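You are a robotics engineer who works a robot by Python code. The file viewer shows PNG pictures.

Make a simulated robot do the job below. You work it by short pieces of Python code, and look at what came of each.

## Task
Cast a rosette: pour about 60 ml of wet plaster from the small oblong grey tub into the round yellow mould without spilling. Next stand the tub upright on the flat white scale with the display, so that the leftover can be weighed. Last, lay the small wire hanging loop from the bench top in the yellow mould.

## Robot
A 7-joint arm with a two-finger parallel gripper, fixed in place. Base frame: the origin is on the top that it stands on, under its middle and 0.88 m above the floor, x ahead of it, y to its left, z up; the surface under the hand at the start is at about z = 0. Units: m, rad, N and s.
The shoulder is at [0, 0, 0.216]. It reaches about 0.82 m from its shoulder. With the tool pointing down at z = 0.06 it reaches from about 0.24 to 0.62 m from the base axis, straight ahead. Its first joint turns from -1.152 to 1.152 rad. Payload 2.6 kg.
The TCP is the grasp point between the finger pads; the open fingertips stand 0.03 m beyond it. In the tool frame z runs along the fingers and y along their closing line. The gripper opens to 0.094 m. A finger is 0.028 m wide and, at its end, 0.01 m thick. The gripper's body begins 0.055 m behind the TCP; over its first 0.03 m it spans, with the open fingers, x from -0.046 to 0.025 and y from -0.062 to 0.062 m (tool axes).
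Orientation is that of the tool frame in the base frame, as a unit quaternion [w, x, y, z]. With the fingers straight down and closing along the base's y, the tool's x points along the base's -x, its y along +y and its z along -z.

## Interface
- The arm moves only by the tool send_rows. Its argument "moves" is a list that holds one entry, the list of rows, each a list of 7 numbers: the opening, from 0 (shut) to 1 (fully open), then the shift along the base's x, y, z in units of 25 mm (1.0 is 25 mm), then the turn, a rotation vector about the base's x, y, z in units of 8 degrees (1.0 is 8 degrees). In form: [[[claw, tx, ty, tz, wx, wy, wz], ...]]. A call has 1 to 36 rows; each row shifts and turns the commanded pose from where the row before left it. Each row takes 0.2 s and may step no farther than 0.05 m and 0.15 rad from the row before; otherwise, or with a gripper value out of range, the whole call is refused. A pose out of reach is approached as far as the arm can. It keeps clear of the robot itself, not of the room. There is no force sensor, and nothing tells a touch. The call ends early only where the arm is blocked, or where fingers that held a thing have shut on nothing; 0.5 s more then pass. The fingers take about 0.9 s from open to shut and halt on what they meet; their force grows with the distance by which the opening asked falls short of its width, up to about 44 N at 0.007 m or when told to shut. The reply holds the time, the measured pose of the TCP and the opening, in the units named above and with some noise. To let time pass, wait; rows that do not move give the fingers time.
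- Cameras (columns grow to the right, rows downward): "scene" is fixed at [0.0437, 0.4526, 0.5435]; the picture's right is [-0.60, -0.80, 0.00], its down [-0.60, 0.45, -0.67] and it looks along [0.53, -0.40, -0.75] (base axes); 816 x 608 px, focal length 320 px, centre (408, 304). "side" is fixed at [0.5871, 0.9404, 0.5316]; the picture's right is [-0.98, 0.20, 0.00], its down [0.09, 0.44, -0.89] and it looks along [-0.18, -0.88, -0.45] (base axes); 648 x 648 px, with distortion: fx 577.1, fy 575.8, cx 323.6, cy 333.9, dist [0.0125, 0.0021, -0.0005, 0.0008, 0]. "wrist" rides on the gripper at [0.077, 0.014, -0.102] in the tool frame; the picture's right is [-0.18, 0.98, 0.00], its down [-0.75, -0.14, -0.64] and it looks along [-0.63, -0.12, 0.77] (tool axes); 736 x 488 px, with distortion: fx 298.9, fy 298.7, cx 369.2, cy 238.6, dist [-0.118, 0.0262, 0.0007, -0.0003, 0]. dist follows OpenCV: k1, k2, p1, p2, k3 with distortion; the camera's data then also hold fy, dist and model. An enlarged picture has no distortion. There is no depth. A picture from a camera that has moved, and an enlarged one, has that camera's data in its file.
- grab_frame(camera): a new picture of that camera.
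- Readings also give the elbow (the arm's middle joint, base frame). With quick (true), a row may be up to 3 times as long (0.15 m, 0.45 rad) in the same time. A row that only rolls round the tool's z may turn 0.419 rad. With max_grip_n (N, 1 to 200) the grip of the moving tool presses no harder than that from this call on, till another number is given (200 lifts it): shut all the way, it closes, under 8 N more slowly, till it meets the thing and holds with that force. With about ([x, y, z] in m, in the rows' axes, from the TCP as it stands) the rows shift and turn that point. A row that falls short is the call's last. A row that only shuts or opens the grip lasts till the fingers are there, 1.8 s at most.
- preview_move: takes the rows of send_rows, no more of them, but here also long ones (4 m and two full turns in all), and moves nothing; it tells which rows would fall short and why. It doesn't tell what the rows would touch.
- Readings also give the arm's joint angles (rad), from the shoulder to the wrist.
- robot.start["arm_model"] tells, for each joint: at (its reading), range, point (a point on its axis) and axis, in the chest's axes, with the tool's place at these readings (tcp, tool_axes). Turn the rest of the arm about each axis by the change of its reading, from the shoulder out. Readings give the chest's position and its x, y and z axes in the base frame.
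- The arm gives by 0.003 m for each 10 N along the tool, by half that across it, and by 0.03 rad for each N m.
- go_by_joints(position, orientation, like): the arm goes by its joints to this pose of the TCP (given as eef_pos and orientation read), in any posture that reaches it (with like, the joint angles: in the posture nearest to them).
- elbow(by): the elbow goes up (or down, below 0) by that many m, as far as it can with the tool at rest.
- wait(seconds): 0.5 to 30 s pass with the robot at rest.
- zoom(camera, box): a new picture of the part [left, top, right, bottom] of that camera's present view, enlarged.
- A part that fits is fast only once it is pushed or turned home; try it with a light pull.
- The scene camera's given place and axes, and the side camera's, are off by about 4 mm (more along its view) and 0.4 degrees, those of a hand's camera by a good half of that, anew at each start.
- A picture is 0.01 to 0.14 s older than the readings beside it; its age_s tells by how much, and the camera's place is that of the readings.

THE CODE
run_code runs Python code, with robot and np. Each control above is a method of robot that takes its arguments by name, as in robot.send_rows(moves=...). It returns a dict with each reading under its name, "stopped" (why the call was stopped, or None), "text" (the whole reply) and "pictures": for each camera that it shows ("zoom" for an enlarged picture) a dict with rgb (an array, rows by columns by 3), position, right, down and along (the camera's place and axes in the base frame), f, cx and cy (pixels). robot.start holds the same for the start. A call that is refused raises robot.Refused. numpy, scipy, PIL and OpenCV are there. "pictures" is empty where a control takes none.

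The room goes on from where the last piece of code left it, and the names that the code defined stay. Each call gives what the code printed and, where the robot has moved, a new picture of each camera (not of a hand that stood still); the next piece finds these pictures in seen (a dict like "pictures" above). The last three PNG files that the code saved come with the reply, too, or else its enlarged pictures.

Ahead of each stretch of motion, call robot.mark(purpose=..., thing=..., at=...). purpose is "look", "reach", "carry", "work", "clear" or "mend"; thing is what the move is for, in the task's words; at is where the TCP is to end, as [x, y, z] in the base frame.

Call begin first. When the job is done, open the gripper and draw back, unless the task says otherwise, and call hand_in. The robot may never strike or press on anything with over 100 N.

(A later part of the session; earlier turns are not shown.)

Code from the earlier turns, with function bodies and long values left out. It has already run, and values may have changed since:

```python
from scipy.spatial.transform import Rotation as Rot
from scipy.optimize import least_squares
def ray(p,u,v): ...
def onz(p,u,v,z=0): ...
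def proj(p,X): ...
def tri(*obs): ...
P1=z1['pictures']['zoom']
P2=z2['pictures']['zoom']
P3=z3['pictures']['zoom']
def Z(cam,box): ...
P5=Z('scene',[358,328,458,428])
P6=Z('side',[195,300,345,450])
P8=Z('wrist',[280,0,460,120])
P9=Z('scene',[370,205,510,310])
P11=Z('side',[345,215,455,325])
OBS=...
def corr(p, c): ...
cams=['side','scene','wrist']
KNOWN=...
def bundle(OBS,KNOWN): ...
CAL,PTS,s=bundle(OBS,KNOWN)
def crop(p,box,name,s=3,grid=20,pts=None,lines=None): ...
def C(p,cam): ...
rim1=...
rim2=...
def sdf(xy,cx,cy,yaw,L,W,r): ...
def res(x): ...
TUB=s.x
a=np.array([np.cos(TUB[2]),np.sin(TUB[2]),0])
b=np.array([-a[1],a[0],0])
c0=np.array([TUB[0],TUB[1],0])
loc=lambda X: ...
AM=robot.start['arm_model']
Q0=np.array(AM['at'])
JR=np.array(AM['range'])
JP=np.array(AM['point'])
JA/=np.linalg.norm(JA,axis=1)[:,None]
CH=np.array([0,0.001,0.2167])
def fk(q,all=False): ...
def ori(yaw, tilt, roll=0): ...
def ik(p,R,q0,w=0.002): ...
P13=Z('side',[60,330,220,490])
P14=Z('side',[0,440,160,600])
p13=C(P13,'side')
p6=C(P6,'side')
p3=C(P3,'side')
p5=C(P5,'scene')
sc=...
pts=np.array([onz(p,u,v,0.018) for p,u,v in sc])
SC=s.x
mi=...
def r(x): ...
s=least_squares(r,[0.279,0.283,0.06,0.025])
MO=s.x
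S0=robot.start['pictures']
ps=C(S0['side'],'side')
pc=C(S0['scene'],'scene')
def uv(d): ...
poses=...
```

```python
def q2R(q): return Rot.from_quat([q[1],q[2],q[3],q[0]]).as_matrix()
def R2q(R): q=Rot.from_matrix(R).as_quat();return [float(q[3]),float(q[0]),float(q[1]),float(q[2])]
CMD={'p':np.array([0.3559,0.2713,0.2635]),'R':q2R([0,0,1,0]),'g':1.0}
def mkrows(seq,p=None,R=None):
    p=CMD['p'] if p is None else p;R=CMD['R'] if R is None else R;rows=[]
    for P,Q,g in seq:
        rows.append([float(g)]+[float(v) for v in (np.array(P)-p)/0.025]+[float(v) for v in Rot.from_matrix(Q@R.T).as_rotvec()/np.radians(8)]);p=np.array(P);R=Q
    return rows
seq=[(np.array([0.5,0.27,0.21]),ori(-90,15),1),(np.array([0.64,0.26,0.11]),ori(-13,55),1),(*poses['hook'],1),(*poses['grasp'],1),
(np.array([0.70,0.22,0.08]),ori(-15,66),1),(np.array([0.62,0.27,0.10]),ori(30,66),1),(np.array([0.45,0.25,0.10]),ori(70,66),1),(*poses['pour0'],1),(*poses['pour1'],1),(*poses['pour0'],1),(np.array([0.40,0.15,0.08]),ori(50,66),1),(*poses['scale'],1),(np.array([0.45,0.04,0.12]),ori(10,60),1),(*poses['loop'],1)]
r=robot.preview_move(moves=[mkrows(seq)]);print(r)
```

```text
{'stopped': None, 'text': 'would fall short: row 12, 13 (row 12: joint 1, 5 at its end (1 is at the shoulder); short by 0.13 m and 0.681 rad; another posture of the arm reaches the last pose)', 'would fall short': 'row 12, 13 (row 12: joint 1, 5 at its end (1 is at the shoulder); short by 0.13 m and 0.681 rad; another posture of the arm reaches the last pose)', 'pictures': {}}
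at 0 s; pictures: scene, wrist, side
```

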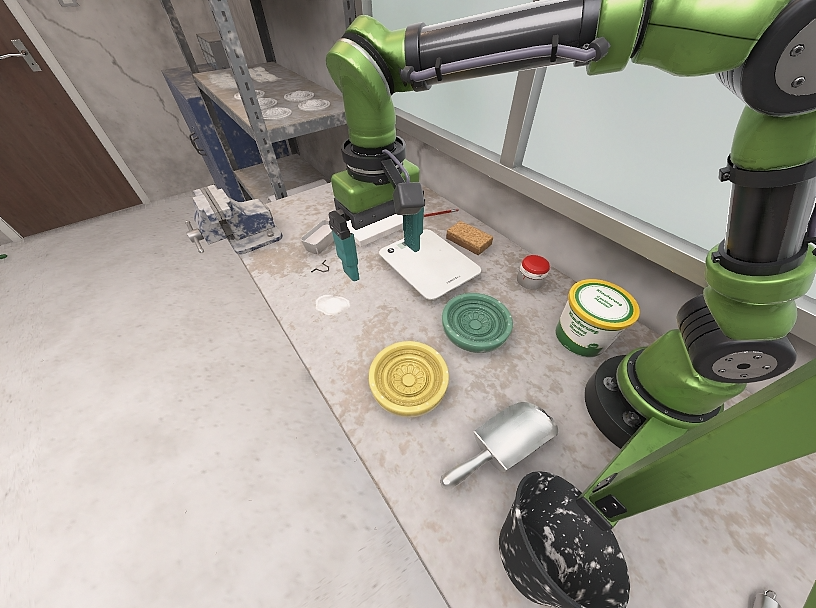

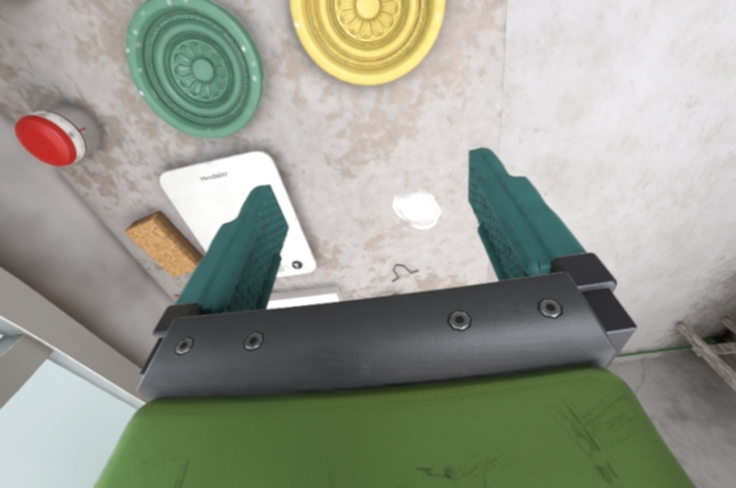

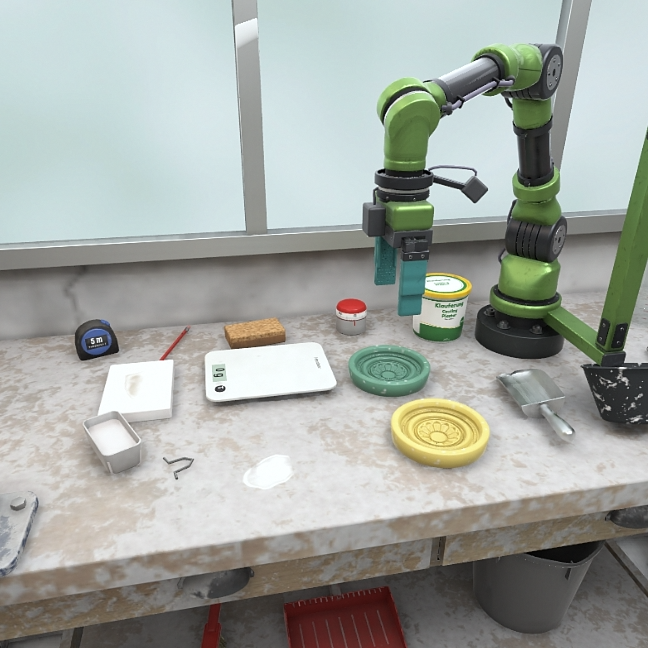

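```python
def W2T(az,d,zw,yaw,tilt):
    R=ori(yaw,tilt);rw=np.sqrt(d*d-(zw-CH[2])**2)
    return uv(az)*rw+[0,CH[1],zw]+0.2*R[:,2],R
pre=(np.array([0.675,0.255,0.075]),ori(-13,66))
def track(seq,q,n=8,verbose=True):
    p,R=fk(q)
    for P,Q,*_ in seq:
        rv=Rot.from_matrix(Q@R.T).as_rotvec();worst=0
        for t in np.linspace(0,1,n+1)[1:]:
            q,e1,e2=ik(p+(P-p)*t,Rot.from_rotvec(rv*t).as_matrix()@R,q,w=0.01);worst=max(worst,e1)
        p,R=P,Q
        if verbose: print(P.round(3),q.round(2),round(worst,4))
    return q
track([pre,poses['hook']],Q0,n=20)
for d in (0.55,0.565,0.575,0.585,0.595):
    seq=[(*pre,1),(*poses['hook'],1),(*poses['grasp'],1),(np.array([0.705,0.215,0.07]),ori(-15,66),1),
     (*W2T(21,d+0.008,0.18,10,66),1),(*W2T(17,d-0.008,0.19,32,66),1),(np.array([0.50,0.24,0.10]),ori(70,66),1),(*poses['pour0'],1),(*poses['pour1'],1),(*poses['pour0'],1),(np.array([0.40,0.15,0.08]),ori(50,66),1),(*poses['scale'],1),(np.array([0.45,0.04,0.12]),ori(10,60),1),(*poses['loop'],1)]
    print(d,robot.preview_move(moves=[mkrows(seq)])['text'])
```

```text
[0.675 0.255 0.075] [-0.61  1.22 -0.16  0.91 -1.63  0.72 -1.38] 0.0
[0.722 0.24  0.036] [-0.49  1.55 -0.08  0.4  -1.53  0.74 -1.65] 0.0
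0.55 would fall short: row 12, 13 (row 12: joint 1, 5 at its end (1 is at the shoulder); short by 0.133 m and 0.698 rad; another posture of the arm reaches the last pose)
0.565 would fall short: row 12, 13 (row 12: joint 1, 5 at its end (1 is at the shoulder); short by 0.133 m and 0.698 rad; another posture of the arm reaches the last pose)
0.575 every row is in reach
0.585 every row is in reach
0.595 every row is in reach
at 0 s; pictures: scene, wrist, side
```

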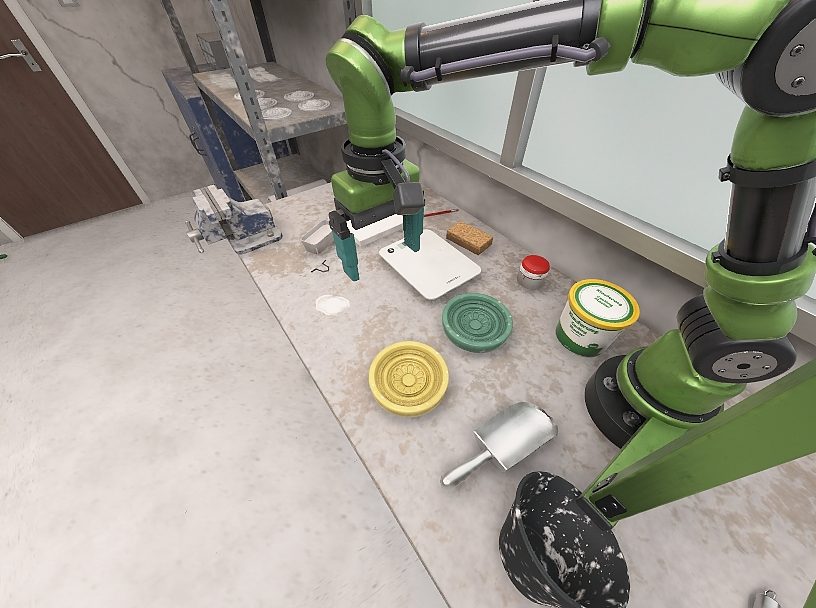

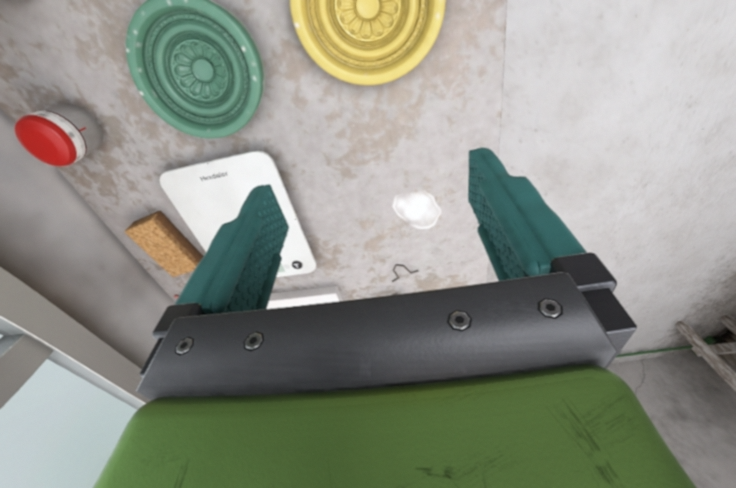

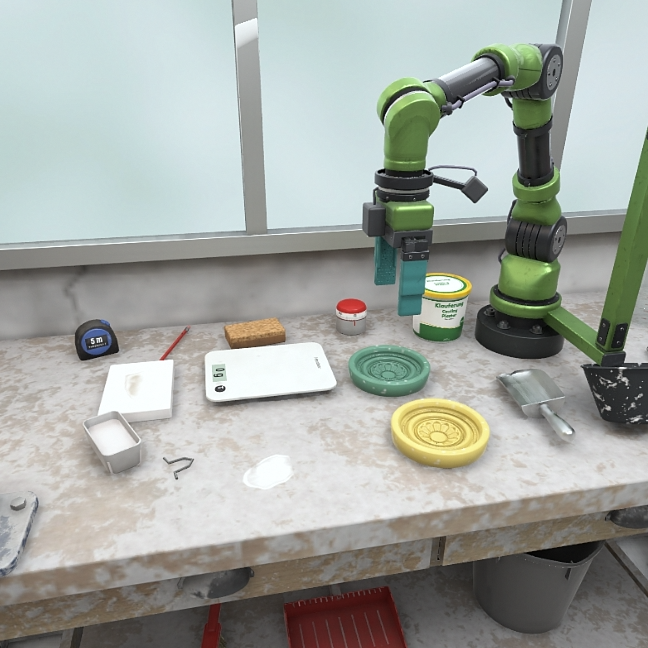

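```python
TL,TW,TR,TH=0.1045,0.0541,0.0116,0.0389
def outline(L=TL,W=TW,r=TR,n=10):
    P=[]
    for sx,sy,a0 in [(1,1,0),(-1,1,90),(-1,-1,180),(1,-1,270)]:
        for t in np.radians(np.linspace(a0,a0+90,n)): P.append([sx*(L/2-r)+r*np.cos(t),sy*(W/2-r)+r*np.sin(t)])
    P=np.array(P+[P[0]]);out=[]
    for i in range(len(P)-1):
        m=max(1,int(np.linalg.norm(P[i+1]-P[i])/0.001))
        out+=list(P[i]+(P[i+1]-P[i])*np.arange(m)[:,None]/m)
    return np.array(out)
OL=outline(n=30)
def r2(t): return np.array([[np.cos(t),-np.sin(t)],[np.sin(t),np.cos(t)]])
def simpush(path,st,rho,mu,reach=0.033):
    # path: list of (tcp xy, yaw deg, width)
    st=np.array(st,float);log=[]
    for (xy,yw,w) in path:
        G=r2(np.radians(yw))
        for side in (1,-1):
            Pw=OL@r2(st[2]).T+st[:2];Pg=(Pw-xy)@G
            dy=side*Pg[:,1]-w/2;dx=reach-Pg[:,0]
            pen=np.where(dy<0.012,np.minimum(dy,dx),-1);i=np.argmax(pen)
            tip=xy+G@[reach,side*w/2];sd=sdf(tip,*st,TL,TW,TR)
            if pen[i]<=0 and sd>=0: continue
            if -sd>pen[i]:
                e=1e-5;n=-np.array([sdf(tip+[e,0],*st,TL,TW,TR)-sd,sdf(tip+[0,e],*st,TL,TW,TR)-sd])/e;cp=tip;pe=-sd
            else: n=G@([0,-side] if dy[i]<dx[i] else [1,0]);cp=Pw[i];pe=pen[i]
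            if not log: continue
            pxy,pyw,pw=log[-1][0];lg=(cp-xy)@G;vp=cp-(pxy+r2(np.radians(pyw))@(lg+[0,side*(pw-w)/2]))
            r=cp-st[:2];k=np.array([-r[1],r[0]]);M=np.eye(2)+np.outer(k,k)/rho**2
            f=np.linalg.solve(M,vp);t=np.array([-n[1],n[0]])
            if f@n<=0 or abs(f@t)>mu*(f@n): f=n+mu*np.sign(f@t)*t
            vn=(M@f)@n
            if vn<=1e-9: f=n;vn=(M@f)@n
            f=f*pe/vn;st[:2]+=f;st[2]+=k@f/rho**2
        log.append(((xy,yw,w),st.copy()))
    return log
LOOP=np.array([PTS[k] for k in ['endA','bendA','shA','apex','shB','bendB','endB']])
def hookpath(x0,y0,y1,d0,d1,Ln,n=300):
    xy=np.array(x0[:2],float);out=[(xy.copy(),y0,0.094)]
    for t in np.linspace(0,1,n+1)[1:]:
        xy=xy+uv(d0+(d1-d0)*t)[:2]*Ln/n;out.append((xy.copy(),y0+(y1-y0)*t,0.094))
    return out
cc=c0+(TL/2-TR)*a-(TW/2-TR)*b
for yw in (-10,-12,-14):
    H0=cc+(TR+0.005-0.047)*uv(yw+90)+(0.013-0.033)*uv(yw)+[0,0,0.040]
    print(yw,H0,np.linalg.norm(H0-0.2*ori(yw,68)[:,2]-CH),'right tip gap',sdf((H0+0.033*uv(yw)-0.047*uv(yw+90))[:2],*TUB[:6]))
yw=-12;H0=cc+(TR+0.005-0.047)*uv(yw+90)+(0.013-0.033)*uv(yw)+[0,0,0.040]
for d0,d1,Ln in [(205,225,0.065),(215,230,0.065),(220,245,0.065)]:
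  for rho in (0.028,0.048):
    for mu in (0.5,1.0):
        pa=hookpath(H0-0.02*uv(yw),yw,yw,yw,yw,0.02,60)+hookpath(H0,yw,yw,yw-90,yw-90,0.006,20);pa+=hookpath(pa[-1][0],yw,-20,d0,d1,Ln)
        lg=simpush(pa,TUB[:3],rho,mu);st=lg[-1][1]
        ymin=min((OL@r2(s[2]).T+s[:2])[:,1].min() for _,s in lg);dl=min(sdf(LOOP[:,:2],*s,TL,TW,TR).min() for _,s in lg)
        g=np.degrees(st[2])-180;T=np.array([*st[:2],0.033])-0.022*uv(g)
        print(d0,d1,rho,mu,st[:2],round(g,1),'ymin %.3f loop %.3f wd %.3f'%(ymin,dl,np.linalg.norm(T-0.2*ori(g,66)[:,2]-CH)),pa[-1][0])
```

```text
-10 [0.7229 0.2419 0.04  ] 0.6138463025205905 right tip gap -0.007483143824034415
-12 [0.7219 0.2428 0.04  ] 0.6173882832860015 right tip gap -0.005053255582102314
-14 [0.7211 0.2437 0.04  ] 0.6212073221390667 right tip gap -0.002668997313514755
205 225 0.028 0.5 [0.7477 0.2031] -4.3 ymin 0.166 loop 0.022 wd 0.594 [0.6677 0.1998]
205 225 0.028 1.0 [0.7478 0.203 ] -4.4 ymin 0.166 loop 0.022 wd 0.594 [0.6677 0.1998]
205 225 0.048 0.5 [0.7381 0.1912] -25.7 ymin 0.148 loop 0.021 wd 0.628 [0.6677 0.1998]
205 225 0.048 1.0 [0.7383 0.1913] -25.5 ymin 0.148 loop 0.021 wd 0.628 [0.6677 0.1998]
215 230 0.028 0.5 [0.7517 0.1951] -6.6 ymin 0.160 loop 0.023 wd 0.599 [0.6729 0.1931]
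215 230 0.028 1.0 [0.7517 0.1951] -6.6 ymin 0.160 loop 0.023 wd 0.599 [0.6729 0.1931]
215 230 0.048 0.5 [0.7416 0.1835] -28.0 ymin 0.139 loop 0.023 wd 0.634 [0.6729 0.1931]
215 230 0.048 1.0 [0.7418 0.1836] -27.7 ymin 0.139 loop 0.023 wd 0.634 [0.6729 0.1931]
220 245 0.028 0.5 [0.7569 0.1858] -10.7 ymin 0.151 loop 0.024 wd 0.607 [0.6815 0.1857]
220 245 0.028 1.0 [0.7576 0.1853] -11.3 ymin 0.151 loop 0.024 wd 0.609 [0.6815 0.1857]
220 245 0.048 0.5 [0.7469 0.1745] -32.1 ymin 0.128 loop 0.024 wd 0.647 [0.6815 0.1857]
220 245 0.048 1.0 [0.7472 0.1746] -31.8 ymin 0.128 loop 0.024 wd 0.647 [0.6815 0.1857]
at 0 s; pictures: none, as the robot has not moved
```

```python
from scipy.interpolate import CubicSpline,PchipInterpolator
def prof(n,a=0.3):
    t=(np.arange(n)+.5)/n;v=np.minimum(1,np.minimum(t,1-t)/a);v=np.sin(v*np.pi/2);return np.cumsum(v)/v.sum()
LAST={}
def show(r):
    R=q2R(r['orientation']);z=R[:,2]
    print('t',r['time_s'],'stopped',r['stopped'],'pos',r['eef_pos'],'err',np.array(r['eef_pos'])-CMD['p'],'roterr',np.degrees(Rot.from_matrix(R@CMD['R'].T).as_rotvec()).round(2),'w',r['width'],'\n q',r['joint angles'],'elbow',r['elbow'])
def run(seq,check=True,**kw):
    rows=mkrows(seq)
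    if check:
        t=robot.preview_move(moves=[rows])['text']
        if 'every row' not in t: print('PREVIEW',t);return None
    r=robot.send_rows(moves=[rows],**kw)
    CMD['p'],CMD['R'],CMD['g']=np.array(seq[-1][0]),seq[-1][1],seq[-1][2]
    LAST.clear();LAST.update(r);show(r)
    if r['stopped']: print(r['text'])
    return r
def bez(P,t):
    P=[np.array(p,float) for p in P]
    while len(P)>1: P=[a*(1-t)+b*t for a,b in zip(P[:-1],P[1:])]
    return P[0]
def slerp(A,B,t): return Rot.from_rotvec(t*Rot.from_matrix(B@A.T).as_rotvec()).as_matrix()@A
PRE=H0-0.04*uv(-12)+0.004*uv(78)+[0,0,0.012];RP=ori(-12,68)
seq=[(bez([CMD['p'],PRE-0.12*uv(-8)+[0,0,0.06],PRE],t),slerp(CMD['R'],RP,t),1.0) for t in prof(26,0.22)]
rows=np.array(mkrows(seq));print(np.linalg.norm(rows[:,1:4],axis=1).max()*.025,np.radians(8)*np.linalg.norm(rows[:,4:],axis=1).max())
q=track(seq[3::4]+seq[-1:],Q0,n=3)
robot.mark(purpose='reach',thing='small oblong grey tub',at=[float(v) for v in H0])
r=run(seq)
```

```text
0.021747584793917602 0.13573186649969102
[0.393 0.271 0.237] [-0.67  0.55 -0.03  1.22 -0.66  1.77 -0.11] 0.0
[0.463 0.27  0.188] [-0.71  0.88 -0.09  0.87 -0.96  1.93 -0.63] 0.0
[0.527 0.268 0.145] [-0.74  1.15 -0.17  0.59 -1.15  1.89 -1.06] 0.0
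[0.586 0.265 0.108] [-0.73  1.27 -0.18  0.58 -1.26  1.57 -1.27] 0.0
[0.638 0.26  0.077] [-0.69  1.29 -0.19  0.74 -1.4   1.12 -1.32] 0.0
[0.678 0.256 0.055] [-0.64  1.31 -0.24  0.84 -1.58  0.73 -1.3 ] 0.0
[0.684 0.255 0.052] [-0.63  1.31 -0.25  0.85 -1.61  0.67 -1.29] 0.0
t 5.7 stopped None pos [0.6842, 0.2541, 0.0525] err [ 0.0005 -0.0009  0.0005] roterr [-0.08  0.15  0.02] w 0.0939 
 q [-0.637, 1.314, -0.265, 0.845, -1.588, 0.66, -1.306] elbow [0.251, 0.1751, 0.2711]
at 6 s; pictures: scene, wrist, side
```

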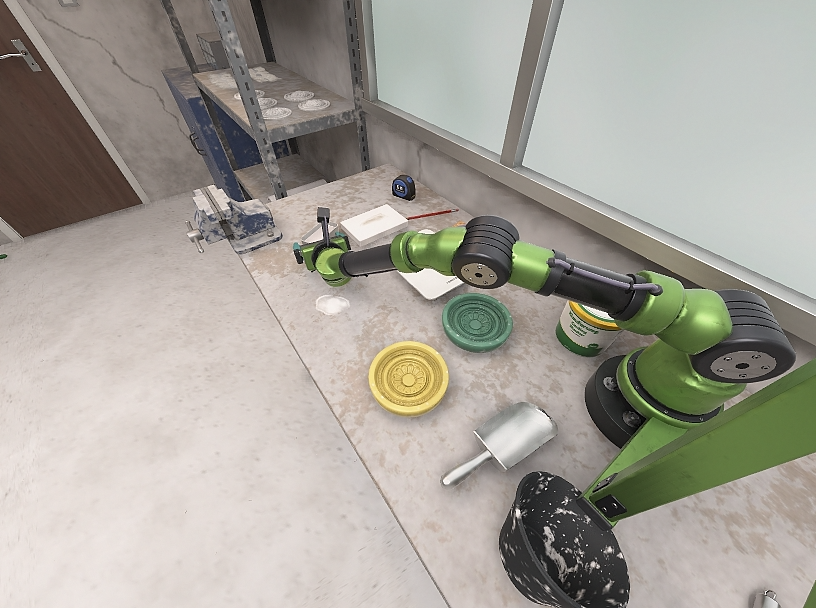

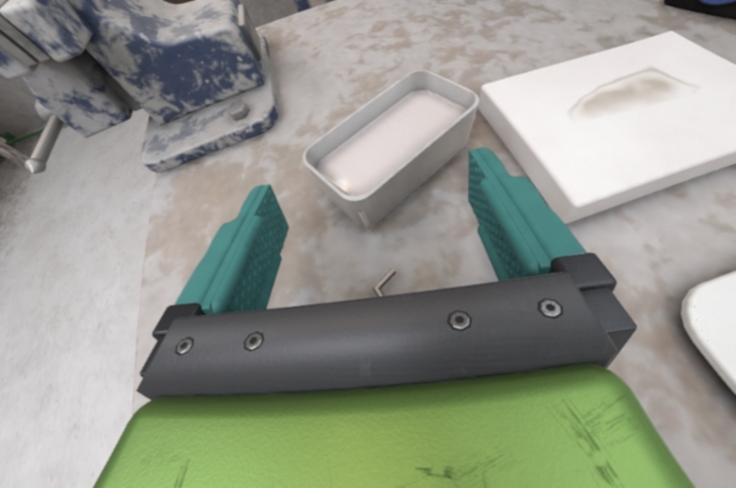

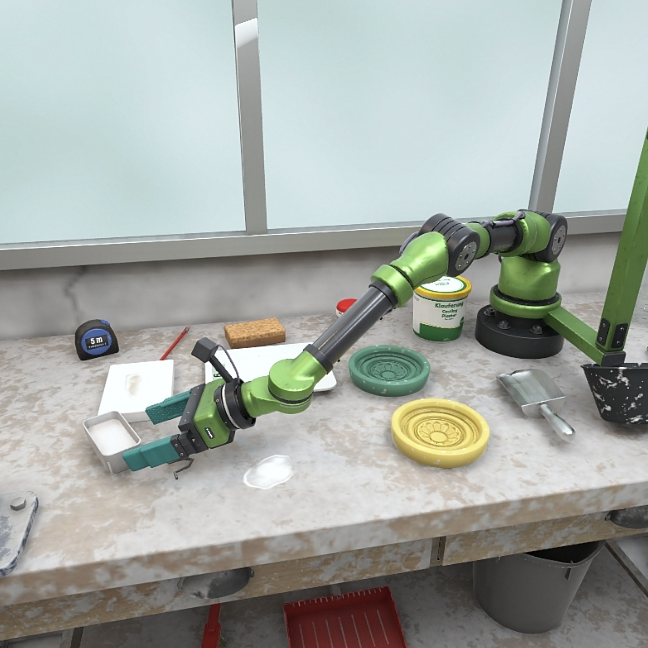

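```python
def rim3(st,z=TH): return np.c_[OL@r2(st[2]).T+st[:2],np.full(len(OL),z)]
def fingers(p=None,R=None,w=None):
    p=np.array(LAST['eef_pos']) if p is None else p;R=q2R(LAST['orientation']) if R is None else R;w=LAST['width'] if w is None else w
    return [np.array([[-.014,s*w/2,-.02],[-.014,s*w/2,.03],[.014,s*w/2,.03],[.014,s*w/2,-.02]])@R.T+p for s in (1,-1)]
def over(cam,box,name,L,s=1.5,grid=0):
    p=C(Z(cam,box),cam);h,w=p['rgb'].shape[:2]
    crop(p,[0,0,w,h],name,s=s,grid=grid,lines=[proj(p,l) for l in L]);return p
pw=over('wrist',[220,50,560,310],'a.png',[rim3(TUB),LOOP]+fingers())
pz=over('side',[70,370,200,500],'b.png',[rim3(TUB),LOOP]+fingers())
```

```text
at 6 s; pictures: a.png, b.png
```

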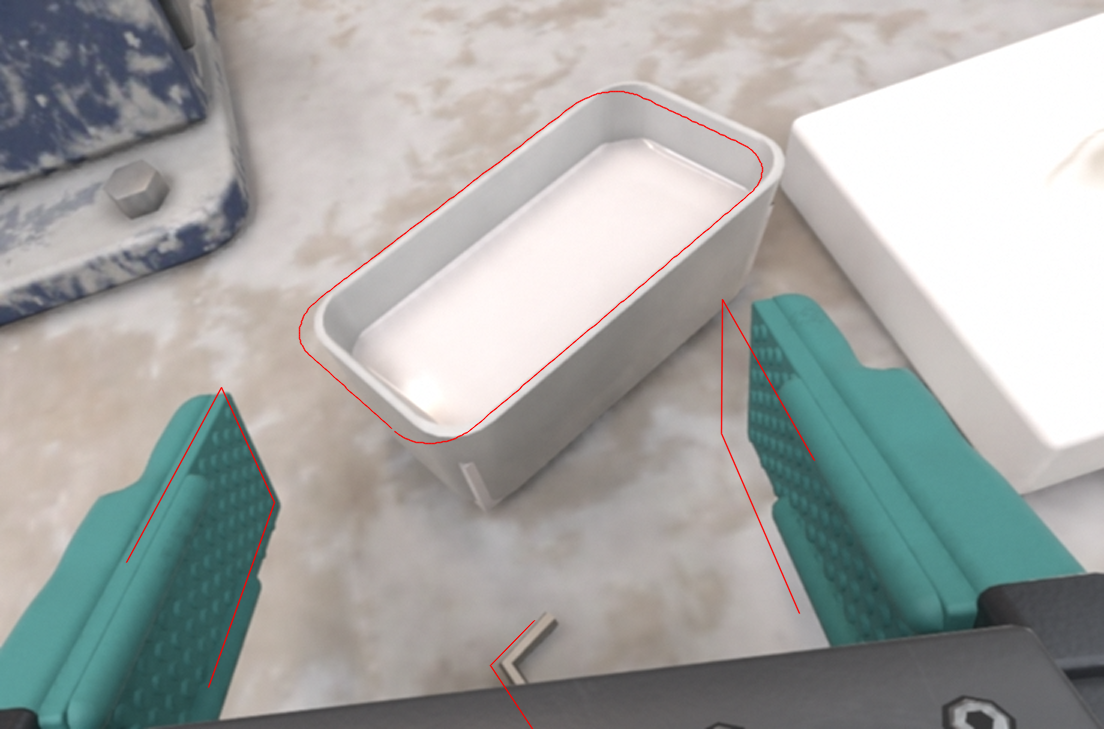

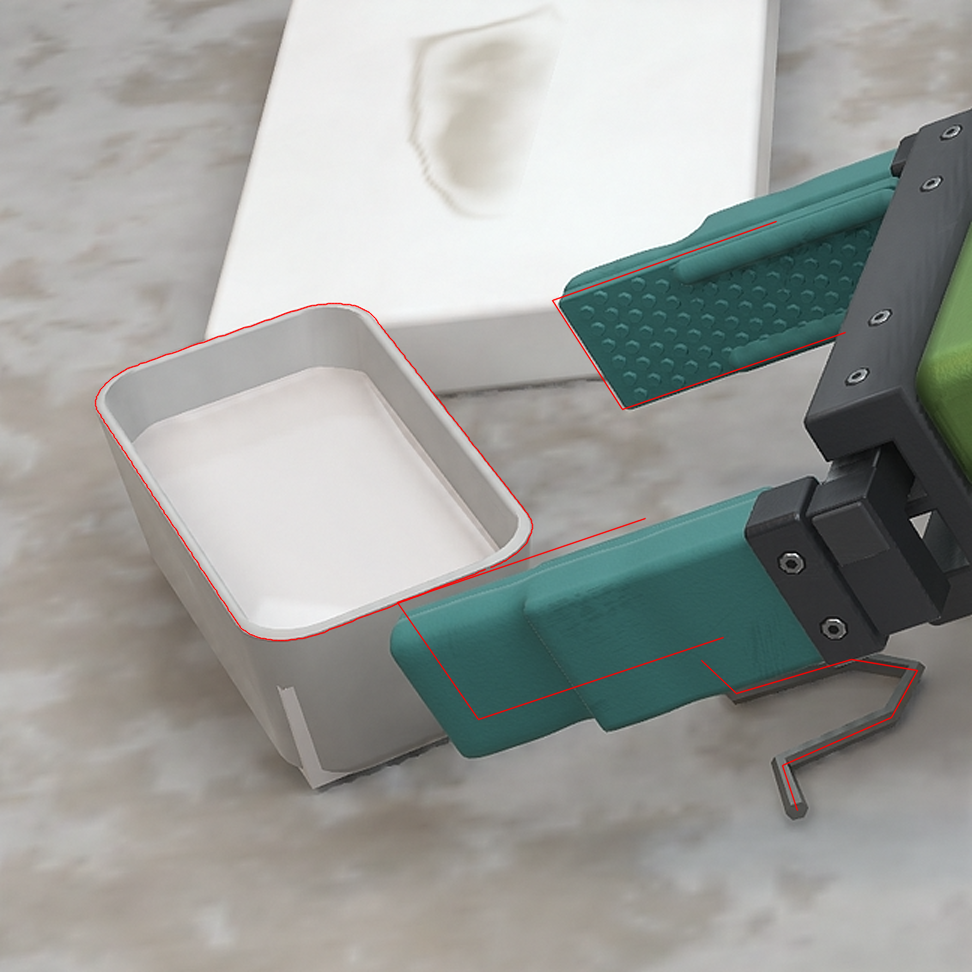

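```python
k=1/1.5
OBS2={a:list(b) for a,b in OBS.items() if a[0]!='f'}
OBS2['endA'].append(('wrist',pw,551*k,618*k));OBS2['bendA'].append(('wrist',pw,506*k,666*k))
rawW=Z('wrist',[220,50,560,310]);rawS=Z('side',[70,370,200,500])
OBS2['endA'][-1]=('wrist',rawW,551*k,618*k);OBS2['bendA'][-1]=('wrist',rawW,506*k,666*k)
OBS2['cb']=[('side',P1,487.5,501),('scene',P2,335,334.5),('wrist',rawW,487*k,510*k)]
OBS2['ct']=[('side',P1,486,415),('scene',P2,323.5,292),('wrist',rawW,466*k,466*k)]
OBS2['s1']=[('side',P13,446,317),('scene',P2,592,253),('wrist',rawW,1055*k,445*k)]
poseA=(np.array([0.3559,0.2713,0.2635]),q2R([0,0,1,0]));poseB=(np.array(LAST['eef_pos']),q2R(LAST['orientation']))
FO=[('side',P11,296,406,poseA,1,-1),('scene',P9,266,275,poseA,1,-1),('side',P11,184,414,poseA,-1,-1),('scene',P9,201,224,poseA,-1,-1),
('wrist',rawW,228*k,393*k,poseB,1,-1),('wrist',rawW,279*k,505*k,poseB,-1,-1),('wrist',rawW,752*k,302*k,poseB,1,1),('wrist',rawW,749*k,438*k,poseB,-1,1),('side',rawS,559*k,302*k,poseB,1,1),('side',rawS,628*k,408*k,poseB,-1,1)]
names=list(OBS2)
x0=np.concatenate([np.zeros(18),[.014,.049,.03]]+[tri(*[a[1:] for a in OBS2[k]])[0] for k in names])
def res(x):
    r=[];Cc={c:x[6*i:6*i+6] for i,c in enumerate(cams)}
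    for c in cams: r+=list(Cc[c]/((0.55 if c=='wrist' else 1)*np.array([.003,.003,.005,.005,.005,.005])))
    r+=list((x[18:21]-[.014,.048,.03])/[.0005,.002,.0007])
    for c,p,u,v,(P,R),sx,sy in FO:
        X=P+R@(x[18:21]*[sx,sy,1]);d=np.linalg.norm(X-p['position'])
        r+=list((proj(corr(p,Cc[c]),X)[0]-[u,v])/p['f']*d/0.0008)
    for j,k in enumerate(names):
        X=x[21+3*j:24+3*j]
        for c,p,u,v in OBS2[k]:
            d=np.linalg.norm(X-p['position']);r+=list((proj(corr(p,Cc[c]),X)[0]-[u,v])/p['f']*d/0.0007)
        if k in KNOWN: r+=list((X-KNOWN[k][0])/KNOWN[k][1])
    return np.array(r)
s=least_squares(res,x0,x_scale=0.001);CAL={c:s.x[6*i:6*i+6] for i,c in enumerate(cams)};print(CAL,s.cost,s.x[18:21])
PTS={k:s.x[21+3*j:24+3*j] for j,k in enumerate(names)}
for k in PTS: print(k,PTS[k])
LOOP=np.array([PTS[k] for k in ['endA','bendA','shA','apex','shB','bendB','endB']])
p1=C(P1,'side');p2=C(P2,'scene');pw=C(rawW,'wrist')
rimw=np.array([(314,325),(330,293),(450,200),(580,99),(625,81),(660,86),(760,131),(785,162),(772,191),(620,312),(490,416),(445,437),(405,424),(325,350)])/1.5
def res(x):
    pts=np.array([onz(p1,u,v,x[6]) for u,v in rim1]+[onz(p2,u,v,x[6]) for u,v in rim2]+[onz(pw,u,v,x[6]) for u,v in rimw])
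    return sdf(pts[:,:2],*x[:6])
s=least_squares(res,TUB,x_scale=[.001,.001,.02,.001,.001,.001,.001]);TUB=s.x;print(TUB,np.degrees(TUB[2]),np.abs(s.fun).max())
TL,TW,TR,TH=TUB[3:7];OL=outline(TL,TW,TR,30)
pw=over('wrist',[220,50,560,310],'a.png',[rim3(TUB,TH),LOOP]+fingers())
```

```text
{'side': array([ 0.    , -0.0009, -0.0018, -0.0009, -0.0024, -0.0028]), 'scene': array([-0.0013,  0.0023,  0.0033,  0.0033, -0.0057,  0.0011]), 'wrist': array([-0.001 , -0.002 ,  0.003 , -0.0009,  0.0008, -0.0003])} 16.299783973658766 [0.0139 0.0488 0.0293]
endA [0.6826 0.2489 0.0014]
bendA [0.6752 0.2612 0.0021]
shA [0.6544 0.2546 0.0019]
apex [0.6418 0.2606 0.0018]
shB [0.6467 0.2736 0.0019]
bendB [0.6665 0.2832 0.0015]
endB [0.6634 0.2968 0.0017]
T [0.596  0.1035 0.0198]
mc [0.2792 0.2806 0.0043]
H [0.4201 0.0288 0.0178]
r [0.4202 0.067  0.0191]
spot [0.522  0.001  0.0185]
cork [ 0.4626 -0.0798  0.001 ]
cb [0.7134 0.2554 0.002 ]
ct [0.7101 0.2564 0.0275]
s1 [0.6757 0.1467 0.0193]
[0.7522 0.2233 2.0243 0.1051 0.0544 0.012  0.0396] 115.98524872238035 0.0017514509965550762
at 6 s; pictures: a.png
```

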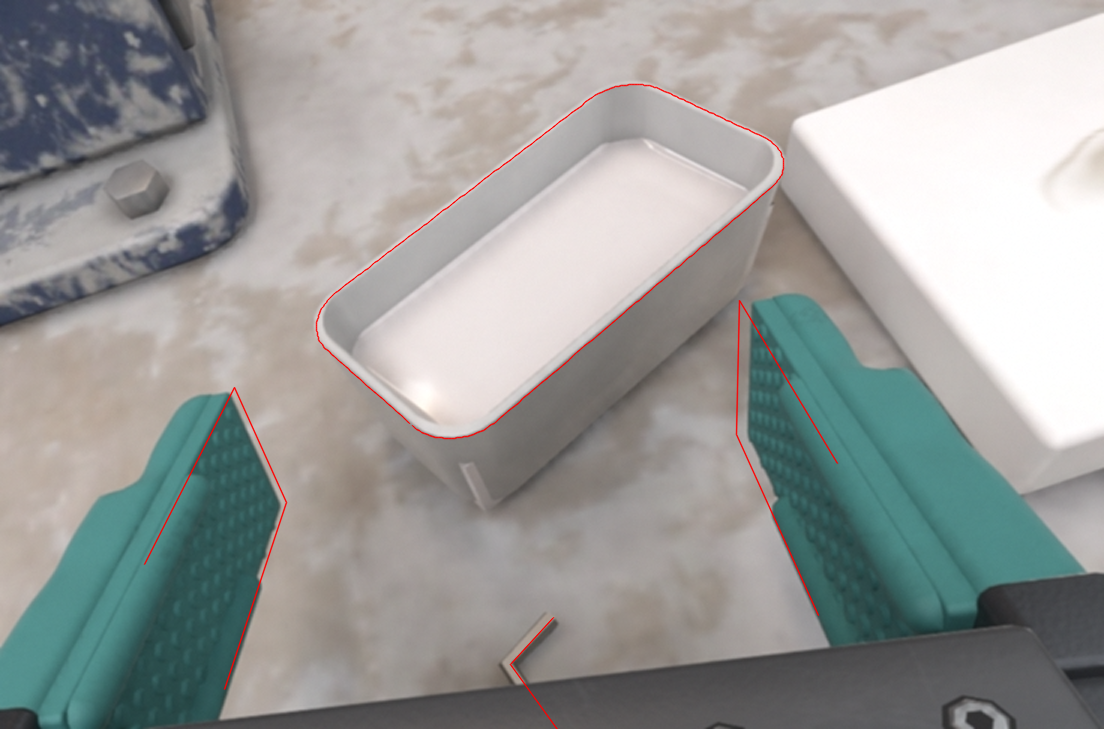

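```python
a=uv(np.degrees(TUB[2]));b=uv(np.degrees(TUB[2])+90);c0=np.array([TUB[0],TUB[1],0]);cc=c0+(TL/2-TR)*a-(TW/2-TR)*b
yw=-13;H0=cc+(TR+0.003-0.047)*uv(yw+90)+(0.013-0.033)*uv(yw)+[0,0,0.039]
print(H0,np.linalg.norm(H0-0.2*ori(yw,68)[:,2]-CH),'right tip gap',sdf((H0+0.033*uv(yw)-0.047*uv(yw+90))[:2],*TUB[:6]))
for d0,d1,Ln in [(185,215,0.062),(195,215,0.062),(200,225,0.062)]:
  for rho in (0.028,0.048):
    for mu in (0.4,1.0):
        pa=hookpath(H0-0.02*uv(yw),yw,yw,yw,yw,0.02,60)+hookpath(H0,yw,yw,yw-90,yw-90,0.004,20);pa+=hookpath(pa[-1][0],yw,-18,d0,d1,Ln)
        lg=simpush(pa,TUB[:3],rho,mu);st=lg[-1][1]
        ymin=min((OL@r2(s[2]).T+s[:2])[:,1].min() for _,s in lg);dl=min(sdf(LOOP[:,:2],*s,TL,TW,TR).min() for _,s in lg)
        g=np.degrees(st[2])-180;T=np.array([*st[:2],0.033])-0.022*uv(g)
        print(d0,d1,rho,mu,st[:2],round(g,1),'ymin %.3f loop %.3f wd %.3f'%(ymin,dl,np.linalg.norm(T-0.2*ori(g,66)[:,2]-CH)),pa[-1][0])
seq=[(bez([CMD['p'],H0-0.012*uv(yw)+0.004*uv(yw+90),H0],t),slerp(CMD['R'],ori(yw,68),t),1.0) for t in prof(9,0.4)]
r=run(seq)
pw=over('wrist',[200,80,540,340],'a.png',[rim3(TUB,TH)]+fingers())
pz=over('side',[70,370,200,500],'b.png',[rim3(TUB,TH),LOOP]+fingers())
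```

```text
[0.7214 0.2397 0.039 ] 0.6176794792905991 right tip gap -0.00276071139402723
185 215 0.028 0.4 [0.7457 0.2112] -16.9 ymin 0.167 loop 0.019 wd 0.621 [0.6629 0.2148]
185 215 0.028 1.0 [0.7415 0.216 ] -10.0 ymin 0.168 loop 0.012 wd 0.604 [0.6629 0.2148]
185 215 0.048 0.4 [0.7465 0.2098] -49.1 ymin 0.157 loop 0.019 wd 0.720 [0.6629 0.2148]
185 215 0.048 1.0 [0.7326 0.2057] -28.2 ymin 0.161 loop 0.012 wd 0.637 [0.6629 0.2148]
195 215 0.028 0.4 [0.744  0.2102] -10.7 ymin 0.167 loop 0.017 wd 0.605 [0.6646 0.2097]
195 215 0.028 1.0 [0.7424 0.2117] -8.9 ymin 0.167 loop 0.015 wd 0.601 [0.6646 0.2097]
195 215 0.048 0.4 [0.7369 0.1979] -31.9 ymin 0.152 loop 0.019 wd 0.649 [0.6646 0.2097]
195 215 0.048 1.0 [0.7325 0.2021] -26.8 ymin 0.158 loop 0.013 wd 0.632 [0.6646 0.2097]
200 225 0.028 0.4 [0.746  0.2043] -9.6 ymin 0.165 loop 0.020 wd 0.602 [0.6686 0.2027]
200 225 0.028 1.0 [0.746  0.2045] -9.4 ymin 0.165 loop 0.020 wd 0.602 [0.6686 0.2027]
200 225 0.048 0.4 [0.7365 0.1933] -29.5 ymin 0.148 loop 0.019 wd 0.639 [0.6686 0.2027]
200 225 0.048 1.0 [0.7357 0.1947] -27.9 ymin 0.150 loop 0.018 wd 0.634 [0.6686 0.2027]
t 7.6 stopped None pos [0.7215, 0.2385, 0.0379] err [ 0.0001 -0.0012 -0.0011] roterr [-0.12  0.25 -0.12] w 0.0939 
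 q [-0.511, 1.529, -0.154, 0.422, -1.447, 0.724, -1.648] elbow [0.2737, 0.1467, 0.2023]
at 8 s; pictures: scene, wrist, side, a.png, b.png
```

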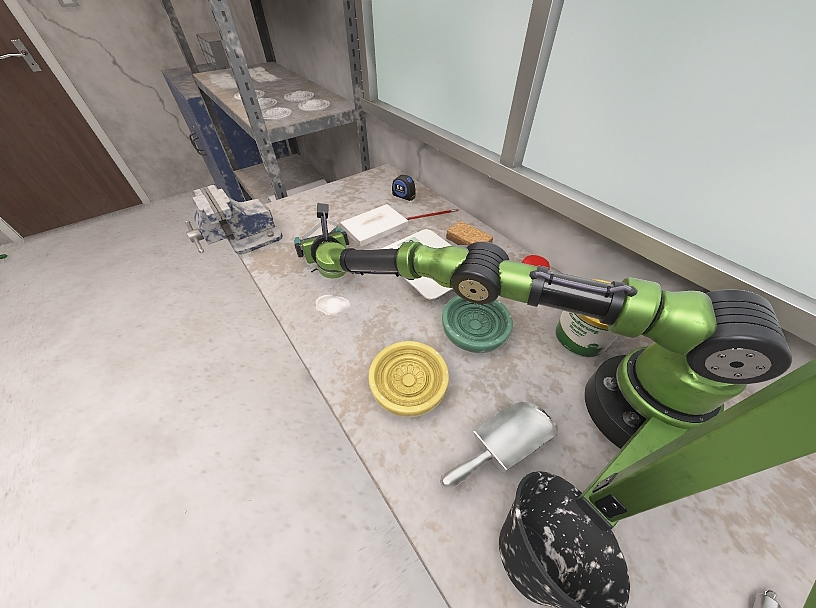

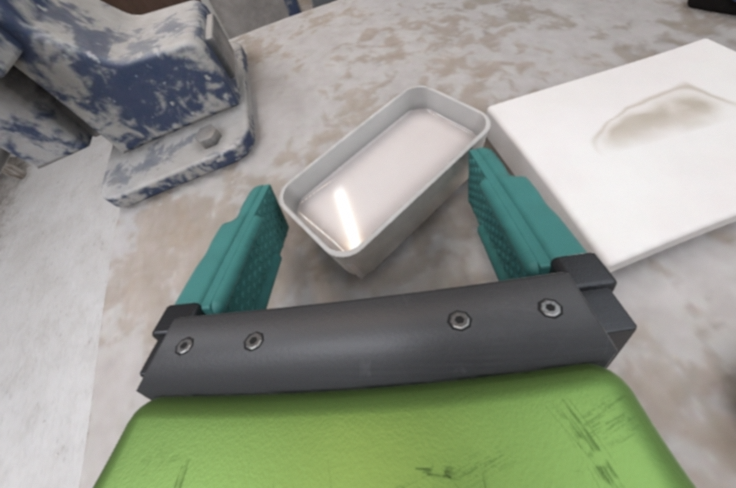

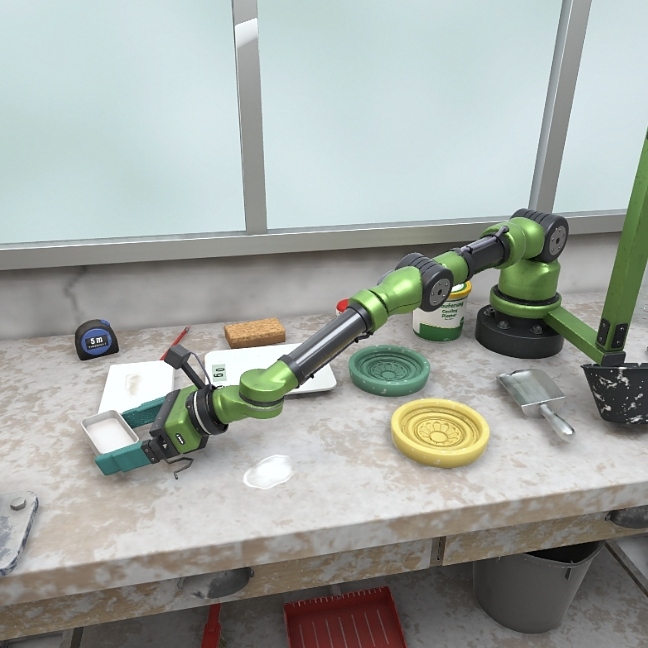

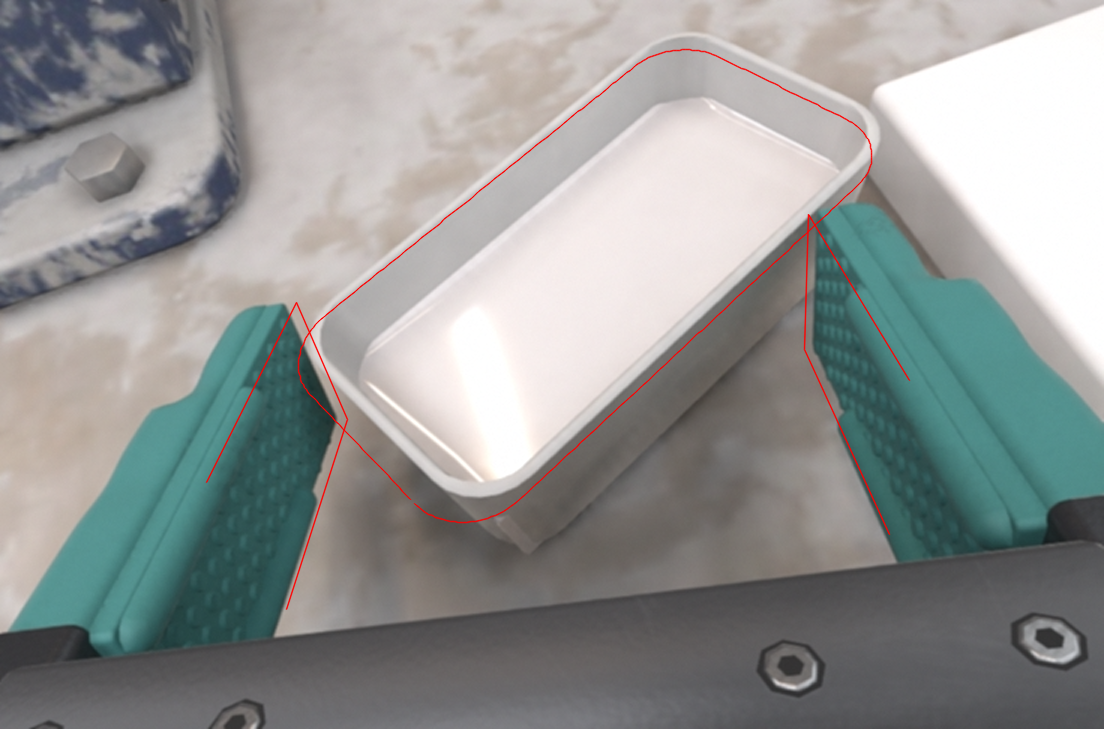

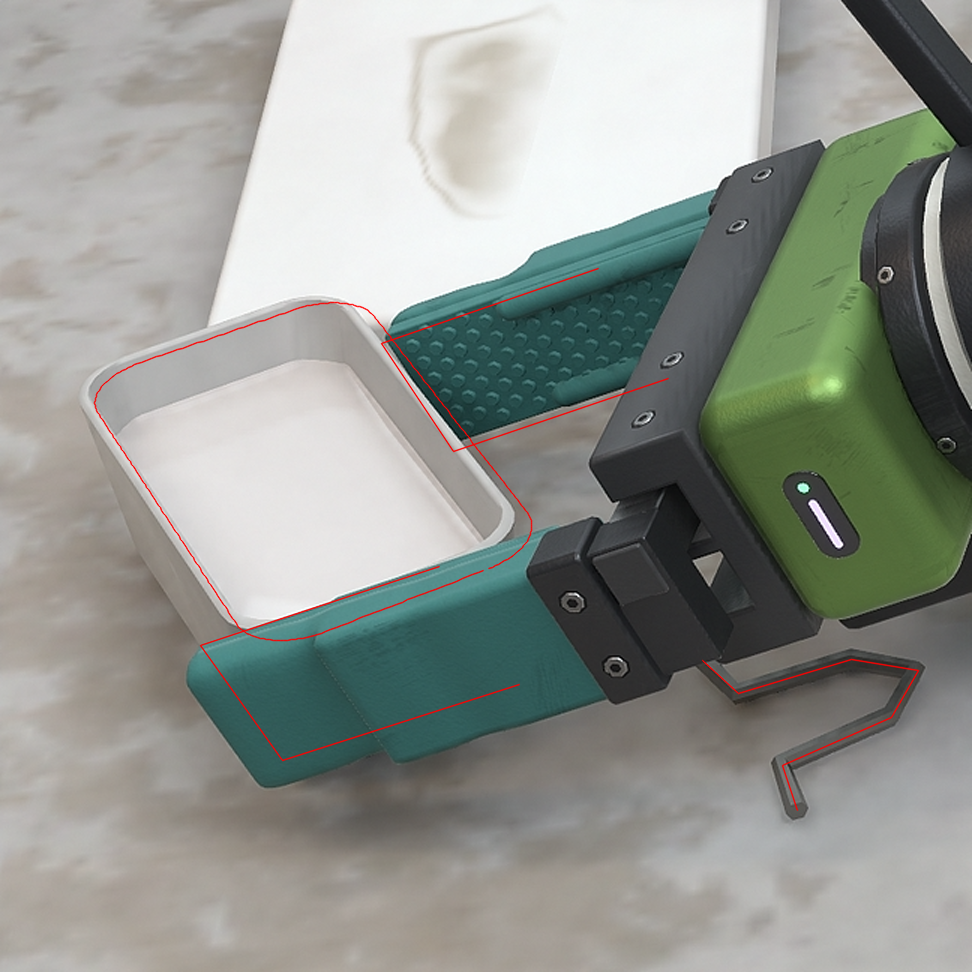

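```python
def fitst(obs,st0,freez=False):
    def res(x):
        z=x[3] if freez else TH
        pts=np.array([onz(p,u,v,z) for p,L in obs for u,v in L]);return np.r_[sdf(pts[:,:2],*x[:3],TL,TW,TR),(x[3]-TH)*1e-3]
    s=least_squares(res,list(st0[:3])+[TH],x_scale=[.001,.001,.02,.001]);print('tub',s.x,np.degrees(s.x[2]),'maxres',np.abs(s.fun).max());return s.x
A=np.array([(311,335),(330,300),(480,180),(640,50),(693,32),(730,40),(850,97),(880,135),(865,175),(700,325),(530,480),(478,497),(435,480),(325,368)])/1.5
B=np.array([(80,402),(95,373),(200,333),(290,300),(345,302),(440,407),(505,490),(514,515),(130,482),(200,592)])/1.5
ST=fitst([(pw,A)],TUB);fitst([(pz,B)],TUB);fitst([(pw,A),(pz,B)],TUB,True)
def ingrip(st):
    p=np.array(LAST['eef_pos']);R=q2R(LAST['orientation']);g=np.arctan2(R[1,2],R[0,2])
    print('hand yaw',np.degrees(g))
    for n,l in {'sharp far corner':[TL/2,-TW/2],'round centre':[TL/2-TR,-TW/2+TR],'sharp near corner':[TL/2,TW/2],'centre':[0,0]}.items():
        print(n,(r2(st[2])@l+st[:2]-p[:2])@r2(g))
    print('right tip gap',sdf(p[:2]+r2(g)@[0.033,-LAST['width']/2],*st[:3],TL,TW,TR))
ingrip(ST)
```

```text
tub [0.7556 0.2196 2.0224 0.0396] 115.87424822072116 maxres 0.0011079974297901612
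tub [0.7551 0.221  2.029  0.0396] 116.25548995685844 maxres 0.0008566139172856042
tub [0.7555 0.22   2.0252 0.0395] 116.03472452375117 maxres 0.0014547580828364638
hand yaw -13.192048485405797
sharp far corner [0.0255 0.0474]
round centre [0.0237 0.0305]
sharp near corner [-0.0167  0.0131]
centre [ 0.0375 -0.0106]
right tip gap -0.0007387875716749516
at 8 s; pictures: none, as the robot has not moved
```

```python
robot.mark(purpose='work',thing='small oblong grey tub',at=[0.665,0.205,0.039])
p0=CMD['p'].copy()
seq=[(bez([p0,p0+0.004*uv(245),p0+0.004*uv(245)+0.026*uv(203)],t),ori(-13-3*t,68),1.0) for t in prof(8,0.3)]
r=run(seq)
pw=over('wrist',[200,50,560,320],'a.png',fingers())
pz=over('side',[70,370,200,500],'b.png',[rim3(ST,TH)])
```

```text
t 9.5 stopped None pos [0.6965, 0.225, 0.0375] err [ 0.0008 -0.0009 -0.0015] roterr [ 0.08 -0.03  0.25] w 0.0939 
 q [-0.59, 1.375, -0.271, 0.77, -1.548, 0.695, -1.339] elbow [0.2605, 0.1658, 0.2509]
at 10 s; pictures: scene, wrist, side, a.png, b.png
```

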